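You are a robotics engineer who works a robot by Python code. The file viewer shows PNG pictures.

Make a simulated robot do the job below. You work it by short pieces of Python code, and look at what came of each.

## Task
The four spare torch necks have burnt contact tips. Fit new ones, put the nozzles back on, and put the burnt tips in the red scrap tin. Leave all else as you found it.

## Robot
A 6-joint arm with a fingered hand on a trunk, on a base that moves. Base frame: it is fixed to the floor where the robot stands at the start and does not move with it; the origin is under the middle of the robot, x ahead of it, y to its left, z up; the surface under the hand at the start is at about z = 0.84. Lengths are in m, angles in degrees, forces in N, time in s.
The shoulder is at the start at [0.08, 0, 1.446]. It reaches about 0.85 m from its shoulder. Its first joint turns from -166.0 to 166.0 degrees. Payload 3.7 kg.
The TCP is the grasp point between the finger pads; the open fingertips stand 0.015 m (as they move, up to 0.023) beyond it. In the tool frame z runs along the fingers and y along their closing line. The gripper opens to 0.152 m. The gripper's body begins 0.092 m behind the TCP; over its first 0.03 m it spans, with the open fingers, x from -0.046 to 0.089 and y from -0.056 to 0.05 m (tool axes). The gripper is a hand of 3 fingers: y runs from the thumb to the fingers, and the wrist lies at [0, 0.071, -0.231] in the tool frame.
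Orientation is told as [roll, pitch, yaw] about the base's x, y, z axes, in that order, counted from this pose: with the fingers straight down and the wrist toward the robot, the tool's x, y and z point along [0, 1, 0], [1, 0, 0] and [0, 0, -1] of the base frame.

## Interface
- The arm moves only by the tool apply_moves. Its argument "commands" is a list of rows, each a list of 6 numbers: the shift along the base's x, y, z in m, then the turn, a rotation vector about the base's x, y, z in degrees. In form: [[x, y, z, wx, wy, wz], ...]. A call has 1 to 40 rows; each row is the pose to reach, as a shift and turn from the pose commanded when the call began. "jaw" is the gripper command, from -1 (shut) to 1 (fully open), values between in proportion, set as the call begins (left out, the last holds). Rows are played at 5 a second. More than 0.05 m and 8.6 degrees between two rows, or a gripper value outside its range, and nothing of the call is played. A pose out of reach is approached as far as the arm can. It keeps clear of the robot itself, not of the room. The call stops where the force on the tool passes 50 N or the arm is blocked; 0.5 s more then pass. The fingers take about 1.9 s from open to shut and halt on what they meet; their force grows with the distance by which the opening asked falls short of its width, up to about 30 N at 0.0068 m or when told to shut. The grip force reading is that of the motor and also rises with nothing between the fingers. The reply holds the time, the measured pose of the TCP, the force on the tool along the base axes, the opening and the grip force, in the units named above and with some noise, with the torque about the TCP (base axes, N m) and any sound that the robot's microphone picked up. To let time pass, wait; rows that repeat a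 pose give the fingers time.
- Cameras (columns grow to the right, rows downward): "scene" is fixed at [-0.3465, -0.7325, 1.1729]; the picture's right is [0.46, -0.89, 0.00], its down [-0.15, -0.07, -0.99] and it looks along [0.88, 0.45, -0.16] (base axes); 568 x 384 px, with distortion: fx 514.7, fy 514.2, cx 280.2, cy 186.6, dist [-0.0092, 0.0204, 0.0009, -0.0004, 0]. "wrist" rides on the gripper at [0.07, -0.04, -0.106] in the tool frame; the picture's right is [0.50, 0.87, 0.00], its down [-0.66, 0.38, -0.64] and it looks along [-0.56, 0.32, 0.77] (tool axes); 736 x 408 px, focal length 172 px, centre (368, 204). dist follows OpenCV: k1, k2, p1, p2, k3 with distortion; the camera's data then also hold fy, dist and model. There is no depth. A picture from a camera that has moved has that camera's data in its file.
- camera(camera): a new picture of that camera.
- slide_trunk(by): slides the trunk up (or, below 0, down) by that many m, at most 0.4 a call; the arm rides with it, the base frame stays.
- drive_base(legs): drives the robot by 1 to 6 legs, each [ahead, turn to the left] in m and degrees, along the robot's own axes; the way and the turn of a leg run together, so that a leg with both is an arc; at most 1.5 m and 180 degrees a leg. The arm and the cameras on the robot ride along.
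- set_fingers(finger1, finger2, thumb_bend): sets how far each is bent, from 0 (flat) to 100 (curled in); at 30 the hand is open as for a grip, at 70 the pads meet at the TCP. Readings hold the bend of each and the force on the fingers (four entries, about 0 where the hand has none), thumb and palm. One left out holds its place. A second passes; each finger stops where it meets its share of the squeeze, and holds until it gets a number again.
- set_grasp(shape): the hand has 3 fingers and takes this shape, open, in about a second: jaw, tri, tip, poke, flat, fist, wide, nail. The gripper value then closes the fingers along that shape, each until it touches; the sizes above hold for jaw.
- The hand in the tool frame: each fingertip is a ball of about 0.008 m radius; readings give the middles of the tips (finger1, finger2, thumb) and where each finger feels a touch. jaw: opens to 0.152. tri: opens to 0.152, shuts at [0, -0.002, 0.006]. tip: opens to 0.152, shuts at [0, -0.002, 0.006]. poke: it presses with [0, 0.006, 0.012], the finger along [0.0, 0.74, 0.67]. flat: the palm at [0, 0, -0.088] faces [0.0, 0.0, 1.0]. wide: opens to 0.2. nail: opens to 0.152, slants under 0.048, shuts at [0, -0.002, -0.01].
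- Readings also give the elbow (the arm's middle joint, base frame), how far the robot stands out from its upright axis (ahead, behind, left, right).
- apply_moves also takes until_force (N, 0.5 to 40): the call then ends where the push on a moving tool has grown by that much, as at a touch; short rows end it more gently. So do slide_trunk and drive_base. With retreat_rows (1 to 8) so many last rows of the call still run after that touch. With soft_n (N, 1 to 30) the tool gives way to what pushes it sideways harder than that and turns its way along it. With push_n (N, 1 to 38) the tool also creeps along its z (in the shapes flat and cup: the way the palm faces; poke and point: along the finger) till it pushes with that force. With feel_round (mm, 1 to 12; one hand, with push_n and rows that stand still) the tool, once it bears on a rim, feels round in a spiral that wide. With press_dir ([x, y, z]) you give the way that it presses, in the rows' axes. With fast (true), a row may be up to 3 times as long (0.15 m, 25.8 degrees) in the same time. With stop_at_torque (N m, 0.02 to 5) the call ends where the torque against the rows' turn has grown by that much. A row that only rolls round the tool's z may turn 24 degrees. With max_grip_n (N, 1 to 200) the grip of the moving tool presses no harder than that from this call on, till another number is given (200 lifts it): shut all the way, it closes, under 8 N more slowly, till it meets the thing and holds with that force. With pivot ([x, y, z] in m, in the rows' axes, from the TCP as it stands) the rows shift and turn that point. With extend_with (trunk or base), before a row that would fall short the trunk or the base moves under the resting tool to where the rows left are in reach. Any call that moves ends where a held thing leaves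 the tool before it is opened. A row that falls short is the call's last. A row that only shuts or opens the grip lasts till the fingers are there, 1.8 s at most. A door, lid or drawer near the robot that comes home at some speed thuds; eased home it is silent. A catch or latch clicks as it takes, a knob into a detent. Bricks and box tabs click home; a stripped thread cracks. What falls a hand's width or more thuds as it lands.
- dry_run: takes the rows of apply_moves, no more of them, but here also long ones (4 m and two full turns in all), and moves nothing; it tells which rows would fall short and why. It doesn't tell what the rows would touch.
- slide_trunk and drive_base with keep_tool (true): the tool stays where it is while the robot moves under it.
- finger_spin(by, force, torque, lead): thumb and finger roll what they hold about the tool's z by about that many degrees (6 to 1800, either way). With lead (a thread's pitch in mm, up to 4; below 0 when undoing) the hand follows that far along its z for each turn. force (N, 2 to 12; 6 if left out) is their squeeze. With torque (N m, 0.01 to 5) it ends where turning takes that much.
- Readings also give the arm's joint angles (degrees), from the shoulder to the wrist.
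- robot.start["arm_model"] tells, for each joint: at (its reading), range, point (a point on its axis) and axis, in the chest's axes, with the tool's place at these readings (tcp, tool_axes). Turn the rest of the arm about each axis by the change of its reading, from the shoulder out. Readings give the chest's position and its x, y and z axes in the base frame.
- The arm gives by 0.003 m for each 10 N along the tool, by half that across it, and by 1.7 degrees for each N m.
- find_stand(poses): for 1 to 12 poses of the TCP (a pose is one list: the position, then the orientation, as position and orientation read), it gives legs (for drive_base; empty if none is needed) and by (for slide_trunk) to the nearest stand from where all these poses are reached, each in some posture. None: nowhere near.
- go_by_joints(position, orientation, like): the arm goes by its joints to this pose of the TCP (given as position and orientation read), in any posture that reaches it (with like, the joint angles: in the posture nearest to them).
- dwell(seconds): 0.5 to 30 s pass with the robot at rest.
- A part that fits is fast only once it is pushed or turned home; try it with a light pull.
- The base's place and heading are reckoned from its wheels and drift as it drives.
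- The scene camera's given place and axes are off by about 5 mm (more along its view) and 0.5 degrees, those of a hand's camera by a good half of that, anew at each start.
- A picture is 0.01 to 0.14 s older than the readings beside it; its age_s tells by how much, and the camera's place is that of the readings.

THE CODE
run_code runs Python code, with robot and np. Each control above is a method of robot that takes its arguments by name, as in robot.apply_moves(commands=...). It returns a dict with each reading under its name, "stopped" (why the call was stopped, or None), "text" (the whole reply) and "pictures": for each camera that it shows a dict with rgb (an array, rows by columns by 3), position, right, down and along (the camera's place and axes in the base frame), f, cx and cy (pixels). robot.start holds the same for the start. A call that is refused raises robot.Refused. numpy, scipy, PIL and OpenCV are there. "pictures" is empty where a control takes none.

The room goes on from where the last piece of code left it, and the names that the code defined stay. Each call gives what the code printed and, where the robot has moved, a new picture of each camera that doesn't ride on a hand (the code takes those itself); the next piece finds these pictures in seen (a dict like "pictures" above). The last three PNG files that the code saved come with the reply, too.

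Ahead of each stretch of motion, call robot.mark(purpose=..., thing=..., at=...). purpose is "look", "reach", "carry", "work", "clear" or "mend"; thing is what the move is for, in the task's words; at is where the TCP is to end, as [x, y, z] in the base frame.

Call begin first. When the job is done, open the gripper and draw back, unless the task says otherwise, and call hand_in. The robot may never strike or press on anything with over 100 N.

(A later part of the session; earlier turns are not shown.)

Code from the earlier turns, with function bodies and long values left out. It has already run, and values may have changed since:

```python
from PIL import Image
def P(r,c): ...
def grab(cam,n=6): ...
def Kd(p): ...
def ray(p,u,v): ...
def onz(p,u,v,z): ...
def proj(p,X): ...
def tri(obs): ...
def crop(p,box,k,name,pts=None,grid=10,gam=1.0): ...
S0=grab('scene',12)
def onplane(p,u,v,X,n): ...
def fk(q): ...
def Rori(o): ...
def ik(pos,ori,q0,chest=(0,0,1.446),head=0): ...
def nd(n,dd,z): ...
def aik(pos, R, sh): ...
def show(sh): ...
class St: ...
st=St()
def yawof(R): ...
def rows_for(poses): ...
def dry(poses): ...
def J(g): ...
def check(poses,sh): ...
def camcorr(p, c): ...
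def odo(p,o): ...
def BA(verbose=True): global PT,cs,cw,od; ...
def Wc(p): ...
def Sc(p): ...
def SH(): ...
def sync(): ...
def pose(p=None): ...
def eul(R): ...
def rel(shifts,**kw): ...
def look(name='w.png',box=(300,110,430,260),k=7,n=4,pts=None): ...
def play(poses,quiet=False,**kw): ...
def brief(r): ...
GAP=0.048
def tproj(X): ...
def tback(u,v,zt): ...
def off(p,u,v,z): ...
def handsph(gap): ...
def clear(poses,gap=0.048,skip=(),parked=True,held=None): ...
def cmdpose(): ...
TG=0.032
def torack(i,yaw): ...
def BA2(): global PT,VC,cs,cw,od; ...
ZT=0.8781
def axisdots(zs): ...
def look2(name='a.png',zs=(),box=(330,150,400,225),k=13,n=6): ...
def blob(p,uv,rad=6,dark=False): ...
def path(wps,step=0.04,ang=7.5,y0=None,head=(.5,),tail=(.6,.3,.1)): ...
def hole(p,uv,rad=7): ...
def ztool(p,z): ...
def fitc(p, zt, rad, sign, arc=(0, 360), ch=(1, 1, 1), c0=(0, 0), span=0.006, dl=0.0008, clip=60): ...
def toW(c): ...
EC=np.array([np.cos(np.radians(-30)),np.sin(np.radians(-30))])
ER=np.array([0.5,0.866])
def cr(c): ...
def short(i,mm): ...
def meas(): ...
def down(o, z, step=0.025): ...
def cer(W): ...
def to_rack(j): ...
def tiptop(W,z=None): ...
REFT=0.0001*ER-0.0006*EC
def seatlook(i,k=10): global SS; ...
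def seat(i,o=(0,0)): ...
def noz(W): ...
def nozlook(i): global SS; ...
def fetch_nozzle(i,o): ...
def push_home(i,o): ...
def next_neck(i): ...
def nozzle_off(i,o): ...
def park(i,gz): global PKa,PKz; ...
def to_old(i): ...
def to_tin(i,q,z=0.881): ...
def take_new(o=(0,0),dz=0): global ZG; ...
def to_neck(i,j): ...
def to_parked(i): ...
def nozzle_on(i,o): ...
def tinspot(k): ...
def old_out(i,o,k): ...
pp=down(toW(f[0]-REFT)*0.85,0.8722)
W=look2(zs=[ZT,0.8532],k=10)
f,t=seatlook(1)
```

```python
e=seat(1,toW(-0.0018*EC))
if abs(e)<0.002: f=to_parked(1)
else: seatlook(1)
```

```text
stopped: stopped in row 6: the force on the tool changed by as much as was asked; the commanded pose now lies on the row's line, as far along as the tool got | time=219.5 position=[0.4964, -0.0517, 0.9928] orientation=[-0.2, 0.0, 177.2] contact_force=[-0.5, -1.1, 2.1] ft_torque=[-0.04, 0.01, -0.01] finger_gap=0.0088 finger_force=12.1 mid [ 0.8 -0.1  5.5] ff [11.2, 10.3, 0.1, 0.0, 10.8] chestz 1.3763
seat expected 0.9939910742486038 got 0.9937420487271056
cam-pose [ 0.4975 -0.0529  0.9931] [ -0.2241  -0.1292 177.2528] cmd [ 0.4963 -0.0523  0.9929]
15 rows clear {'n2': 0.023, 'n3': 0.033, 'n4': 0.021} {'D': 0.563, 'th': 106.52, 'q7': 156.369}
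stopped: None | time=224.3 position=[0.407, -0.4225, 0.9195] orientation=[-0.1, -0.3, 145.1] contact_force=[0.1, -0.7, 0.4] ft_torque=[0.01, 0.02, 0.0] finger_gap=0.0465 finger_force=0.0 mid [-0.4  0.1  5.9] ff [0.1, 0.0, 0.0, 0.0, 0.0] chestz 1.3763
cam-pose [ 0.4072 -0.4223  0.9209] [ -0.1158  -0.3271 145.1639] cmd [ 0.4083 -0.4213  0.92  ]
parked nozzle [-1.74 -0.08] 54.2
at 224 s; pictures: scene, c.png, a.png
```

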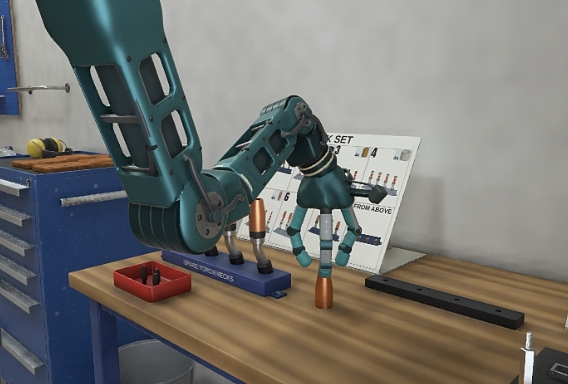

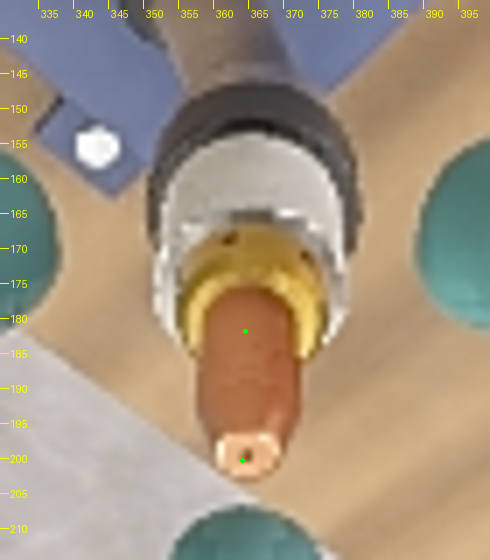

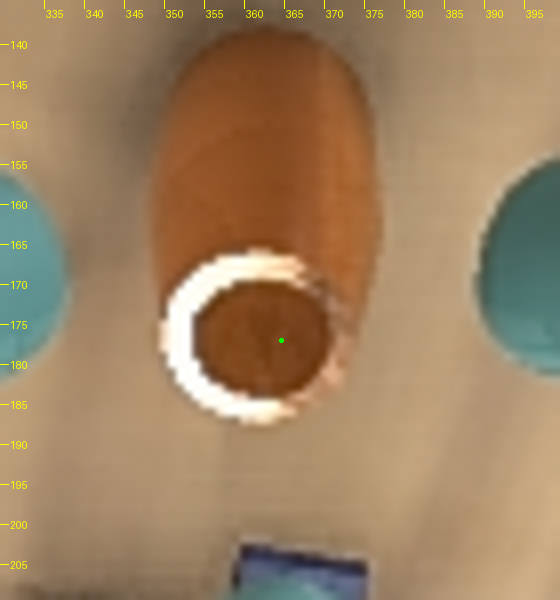

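```python
f,t,b=fetch_nozzle(1,toW(-0.0016*ER+0.001*EC))
```

```text
stopped: None | time=225.4 position=[0.4072, -0.4209, 0.863] orientation=[-0.1, -0.2, 145.1] contact_force=[0.4, 0.7, 0.1] ft_torque=[-0.02, 0.01, -0.01] finger_gap=0.0465 finger_force=0.1 mid [-0.4  0.1  5.9] ff [0.0, 0.0, 0.0, 0.1, 0.0] chestz 1.3763
at grip [0.36 1.53] 55.2
stopped: None | time=227.3 position=[0.4074, -0.4209, 0.8629] orientation=[-0.1, -0.2, 145.1] contact_force=[0.1, 0.0, 0.0] mean force=[-0.04, 0.08, -0.02] ft_torque=[-0.01, 0.0, -0.01] finger_gap=0.0264 finger_force=15.9 mid [ 0.1 -0.   5.8] ff [13.7, 13.3, 0.0, 0.0, 12.6] chestz 1.3763
15 rows clear {'n2': 0.022, 'n3': 0.022, 'n4': 0.019} {'D': 0.555, 'th': 106.993, 'q7': 158.496}
stopped: None | time=230.9 position=[0.4966, -0.0577, 1.0409] orientation=[0.0, -0.1, 177.2] contact_force=[-0.5, -1.2, -0.9] ft_torque=[-0.01, 0.0, 0.01] finger_gap=0.0262 finger_force=19.7 mid [ 0.1 -0.   5.8] ff [17.3, 17.4, 0.0, 0.0, 17.4] chestz 1.3763
cam-pose [ 0.4991 -0.0581  1.0413] [ -0.1509   0.0156 177.206 ] cmd [ 0.4979 -0.0566  1.04  ]
ceramic [-0.15 -4.68] 93.7 ring [0.24 0.63] 49.8 bottom [-0.2  -0.02] 45.8
at 231 s; pictures: scene, a.png, b.png
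```

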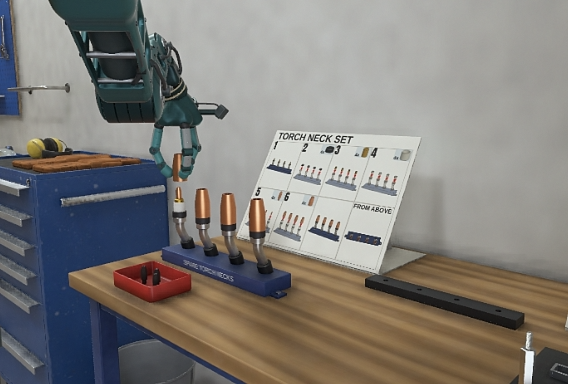

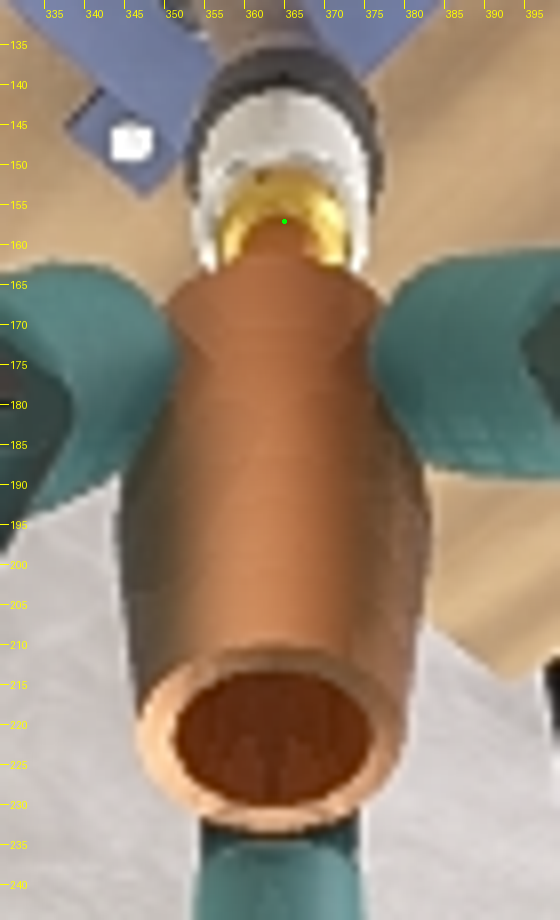

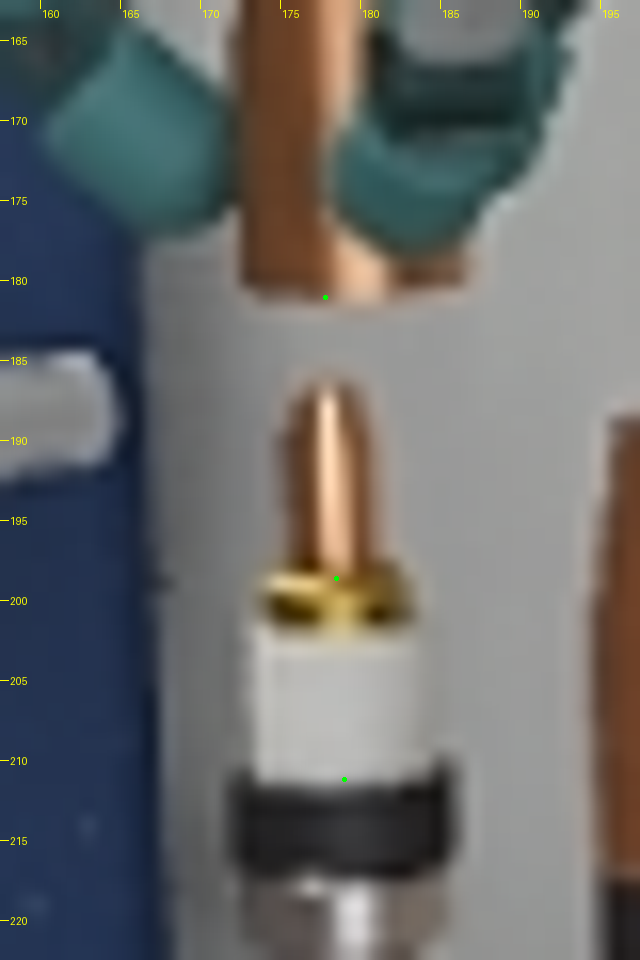

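```python
r=nozzle_on(1,toW(0.0002*ER-0.0044*EC))
```

```text
stopped: None | time=232.1 position=[0.4951, -0.0522, 0.9967] orientation=[0.0, -0.1, 177.2] contact_force=[-0.2, 0.3, -0.4] ft_torque=[-0.03, -0.01, 0.01] finger_gap=0.0262 finger_force=19.8 mid [ 0.1 -0.   5.8] ff [17.5, 17.4, 0.0, 0.1, 17.4] chestz 1.3763
cam-pose [ 0.4972 -0.0538  0.9982] [ -0.0983   0.0025 177.2047] cmd [ 0.4957 -0.0528  0.998 ]
ceramic [-0.12  0.6 ] bottom [-0.1  -0.06] residual [-0.12  0.56]
ceramic [-0.7  -0.26]
stopped: stopped in row 3: it sank and bears again, or is held from two sides; the commanded pose is now the measured one | time=237.3 position=[0.4955, -0.053, 0.974] orientation=[0.1, 0.0, 177.2] contact_force=[-2.4, -1.5, 3.0] mean force=[0.02, -0.38, 4.87] ft_torque=[0.07, 0.03, 0.0] finger_gap=0.0263 finger_force=20.2 mid [0.4 0.2 5. ] ff [20.4, 18.9, 0.0, 0.0, 18.2] chestz 1.3753
   >> heard: snap
['the tool went since the first touch: [0.0004, 0.0, -0.0078]']
cam-pose [ 0.496  -0.0548  0.9756] [  0.033    0.0145 177.3237] cmd [ 0.4959 -0.053   0.9748]
at 237 s; pictures: scene, c.png, a.png, b.png
```

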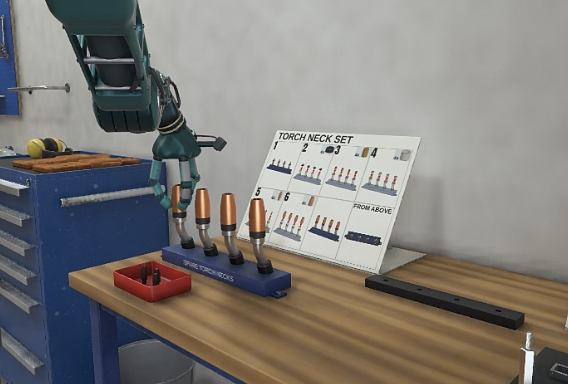

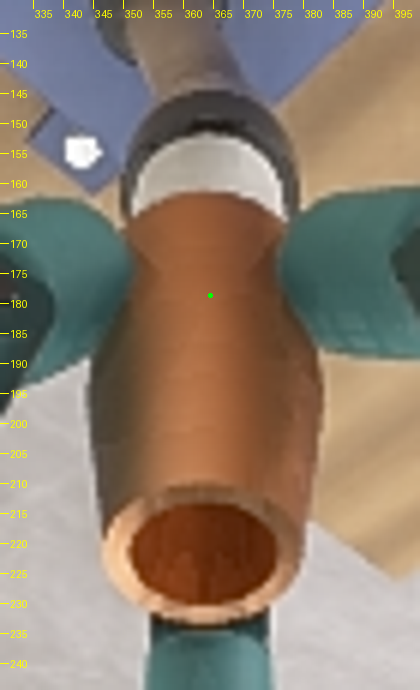

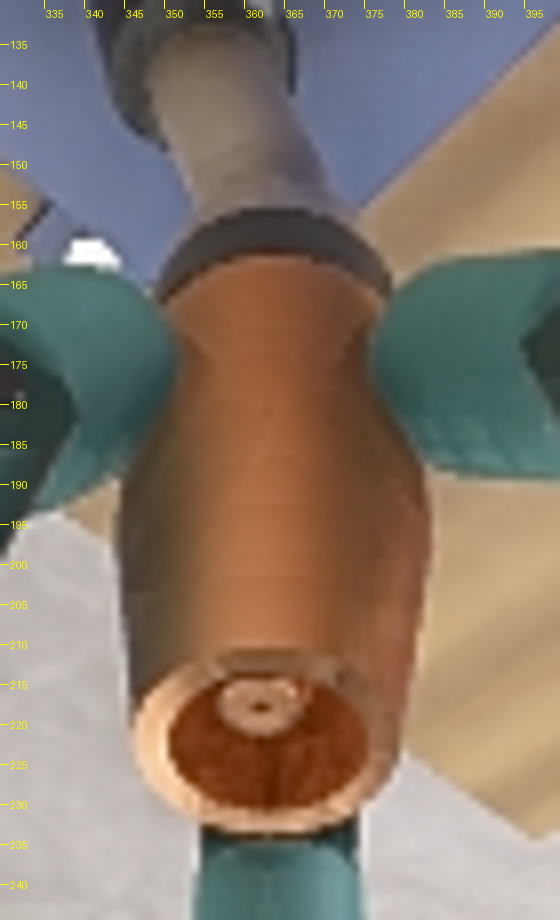

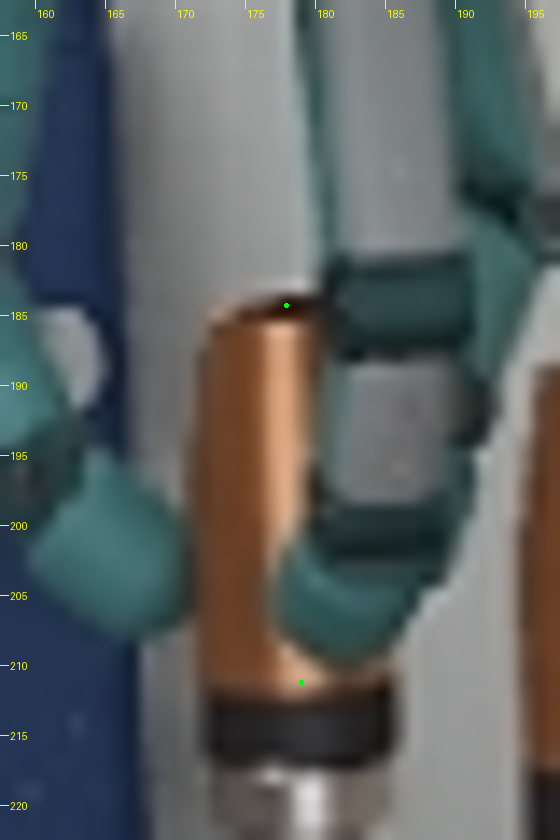

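```python
st.R=Rori(st.last['orientation'])
END=[0.445,-0.075,1.135]
robot.mark(purpose='clear',thing='nozzle of torch neck 1',at=END)
r=play([(st.pos,st.R)],jaw=J(GAP),quiet=True); st.pos=cmdpose()
x,y=st.pos[:2]
pp=path([[x,y,1.03,177],[x-0.015,y-0.006,1.09,177],[*END,177]],step=0.035,head=(.3,.6)); clear(pp,GAP,skip=['n1'],parked=False)
k=next(i for i,(p,R) in enumerate(pp) if p[2]>1.035)+1
r=play(pp[:k],quiet=True); r=play(pp[k:],jaw=1)
SF=grab('scene',12); WF=grab('wrist',4)
a=crop(S0,(100,170,310,310),6,None); b=crop(SF,(100,170,310,310),6,None)
im=Image.new('RGB',(a.width,a.height*2));im.paste(a,(0,0));im.paste(b,(0,a.height));im.save('a.png')
df=np.abs(SF['rgb']*S0['rgb'].mean()/SF['rgb'].mean()-S0['rgb']).max(2); Image.fromarray(np.clip(df*4,0,255).astype(np.uint8)).resize((1136,768)).save('b.png')
crop(WF,(150,0,560,260),3,'c.png',grid=50)
```

```text
9 rows clear {'n2': 0.016} {'D': 0.572, 'th': 103.487, 'q7': 154.262}
stopped: None | time=242.6 position=[0.4451, -0.0732, 1.1349] orientation=[0.0, 0.2, 177.1] contact_force=[-0.2, 0.1, -0.6] ft_torque=[0.01, 0.03, 0.01] finger_gap=0.1485 finger_force=0.0 mid [-0.2 -0.4  5.8] ff [0.0, 0.0, 0.1, 0.1, 0.1] chestz 1.3756
at 243 s; pictures: scene, a.png, b.png, c.png
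```

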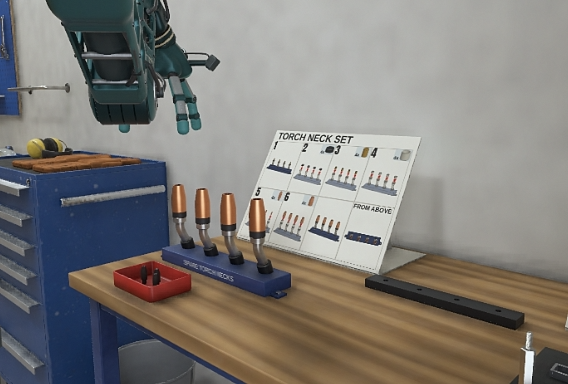

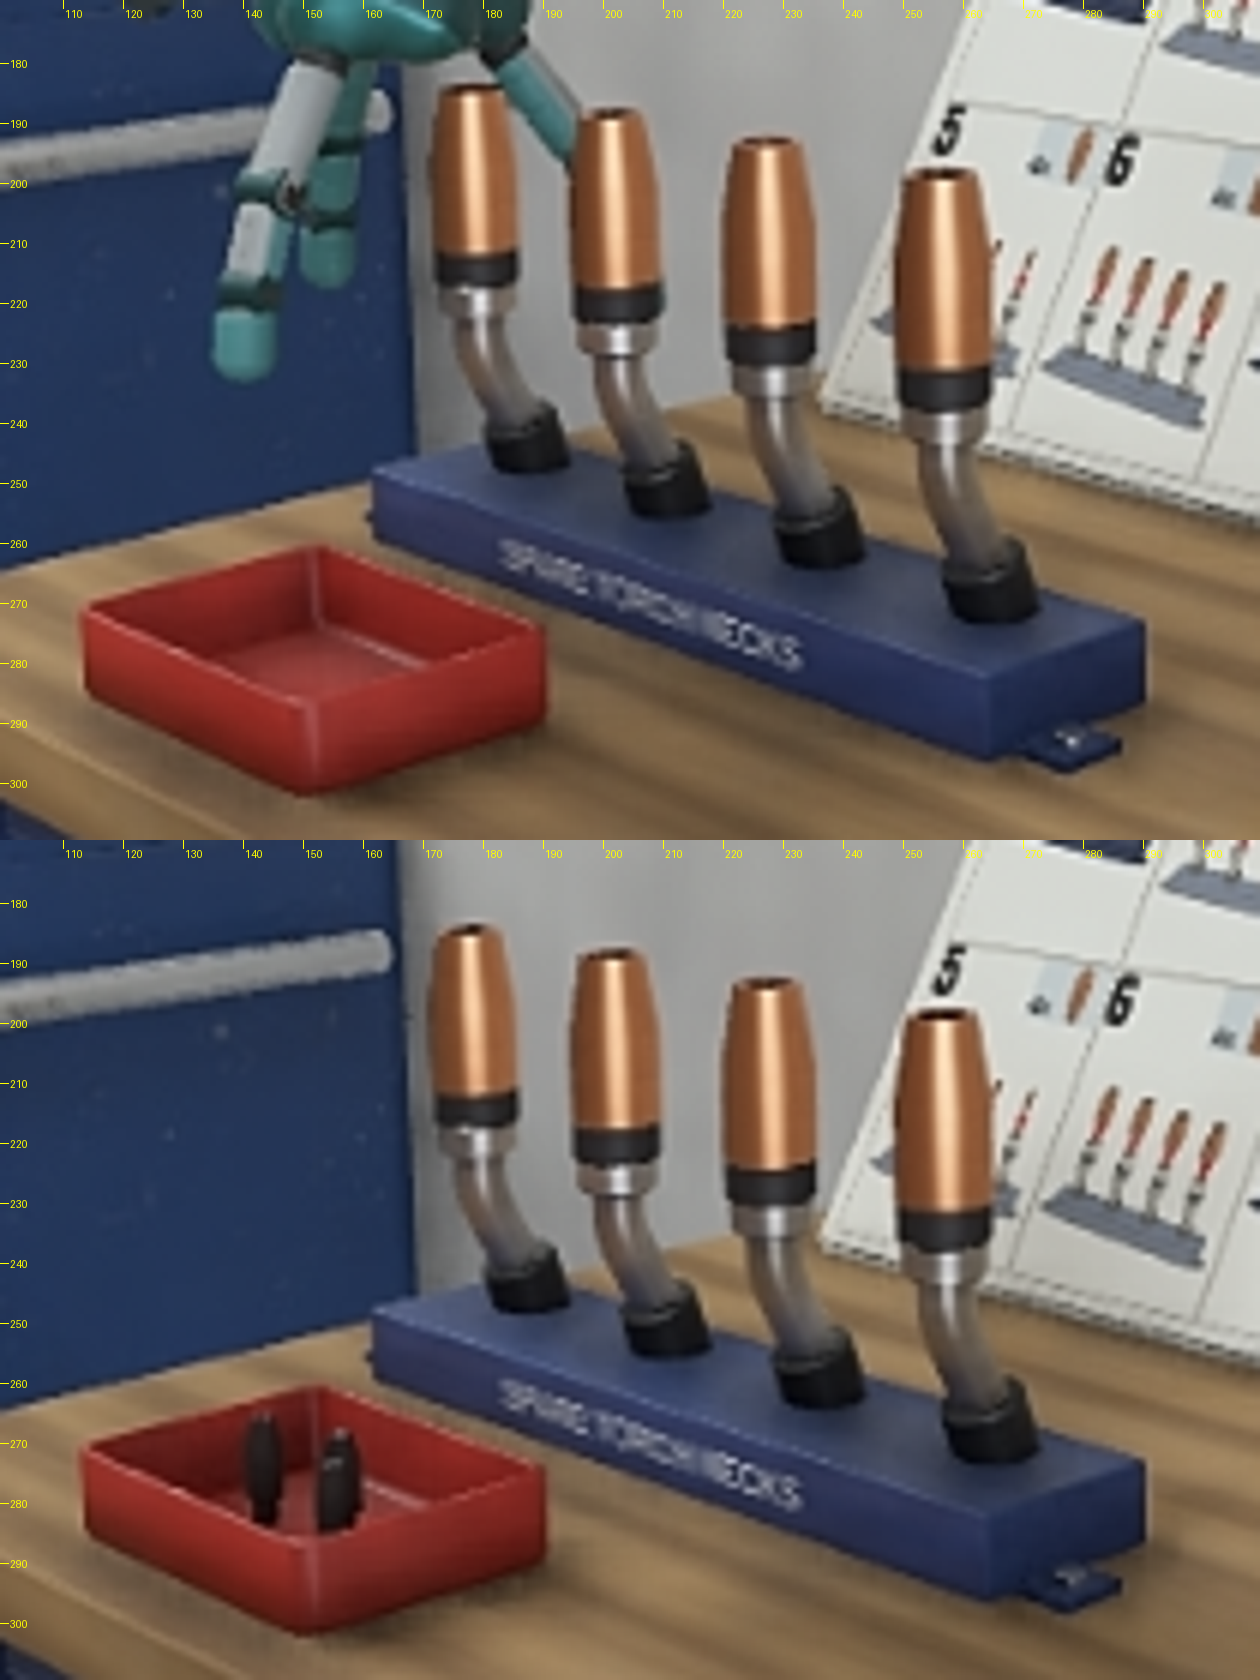

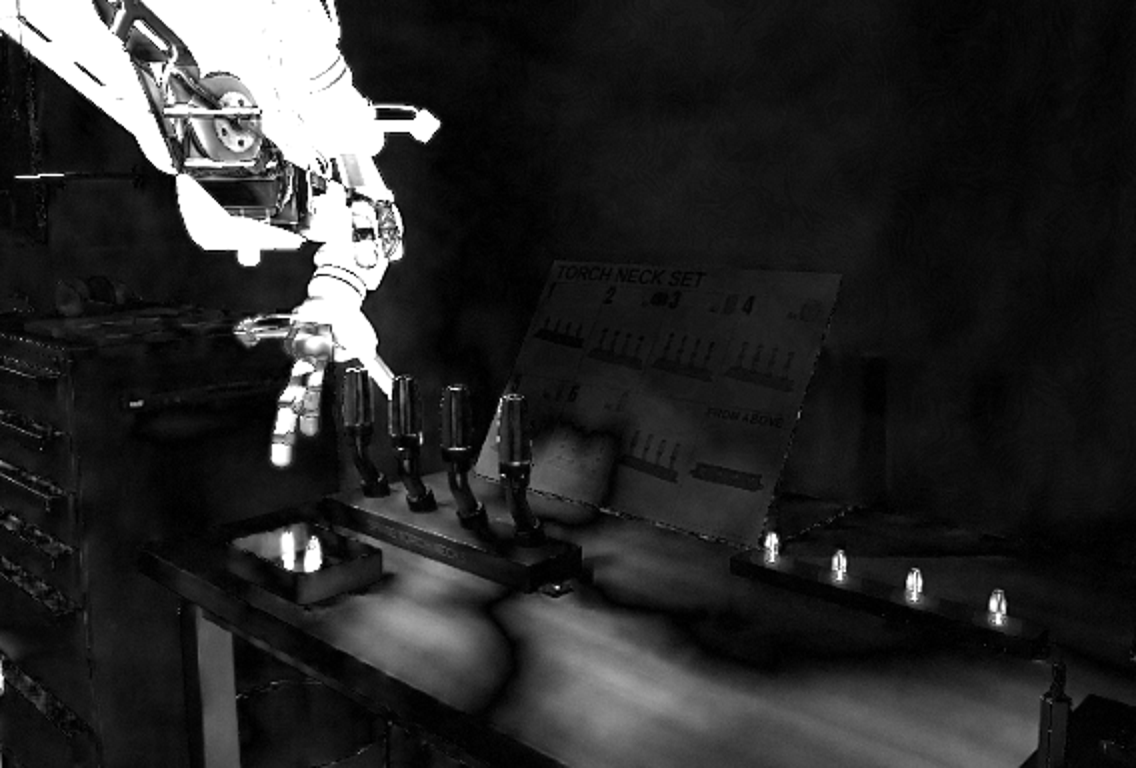

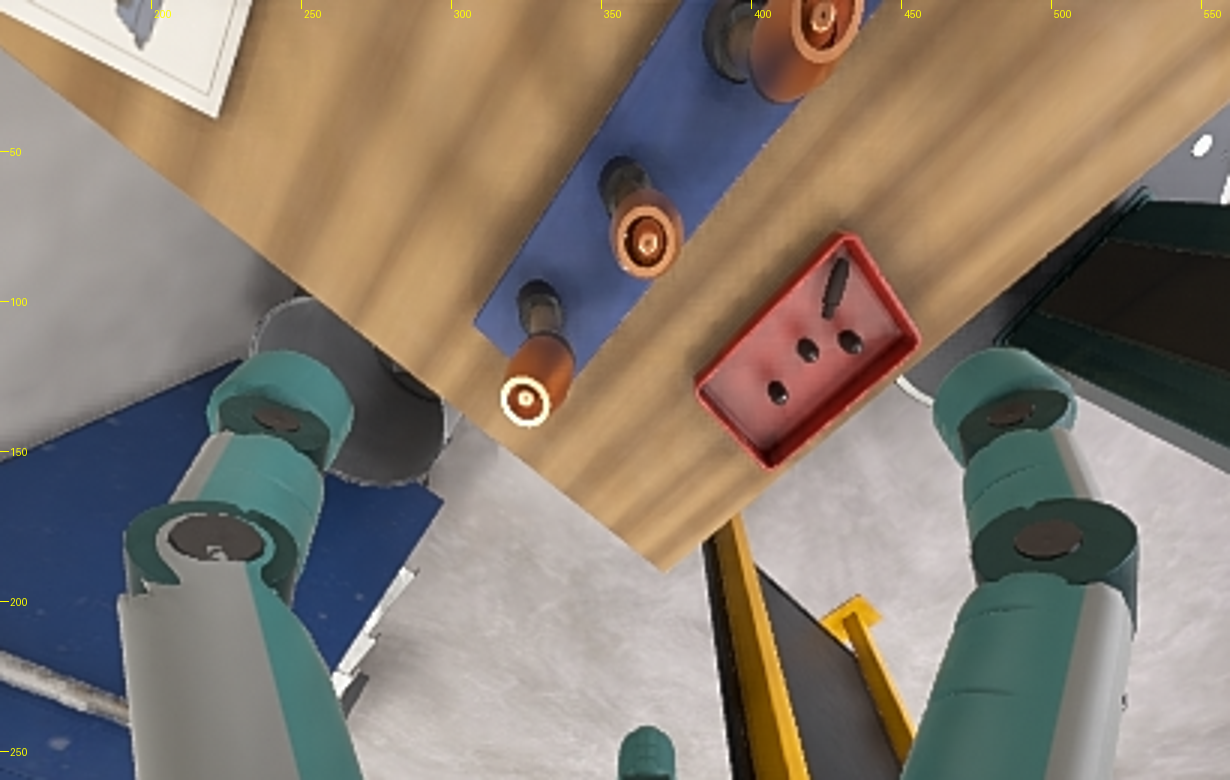

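Request:
hand_in()

```text
Handed in.
```

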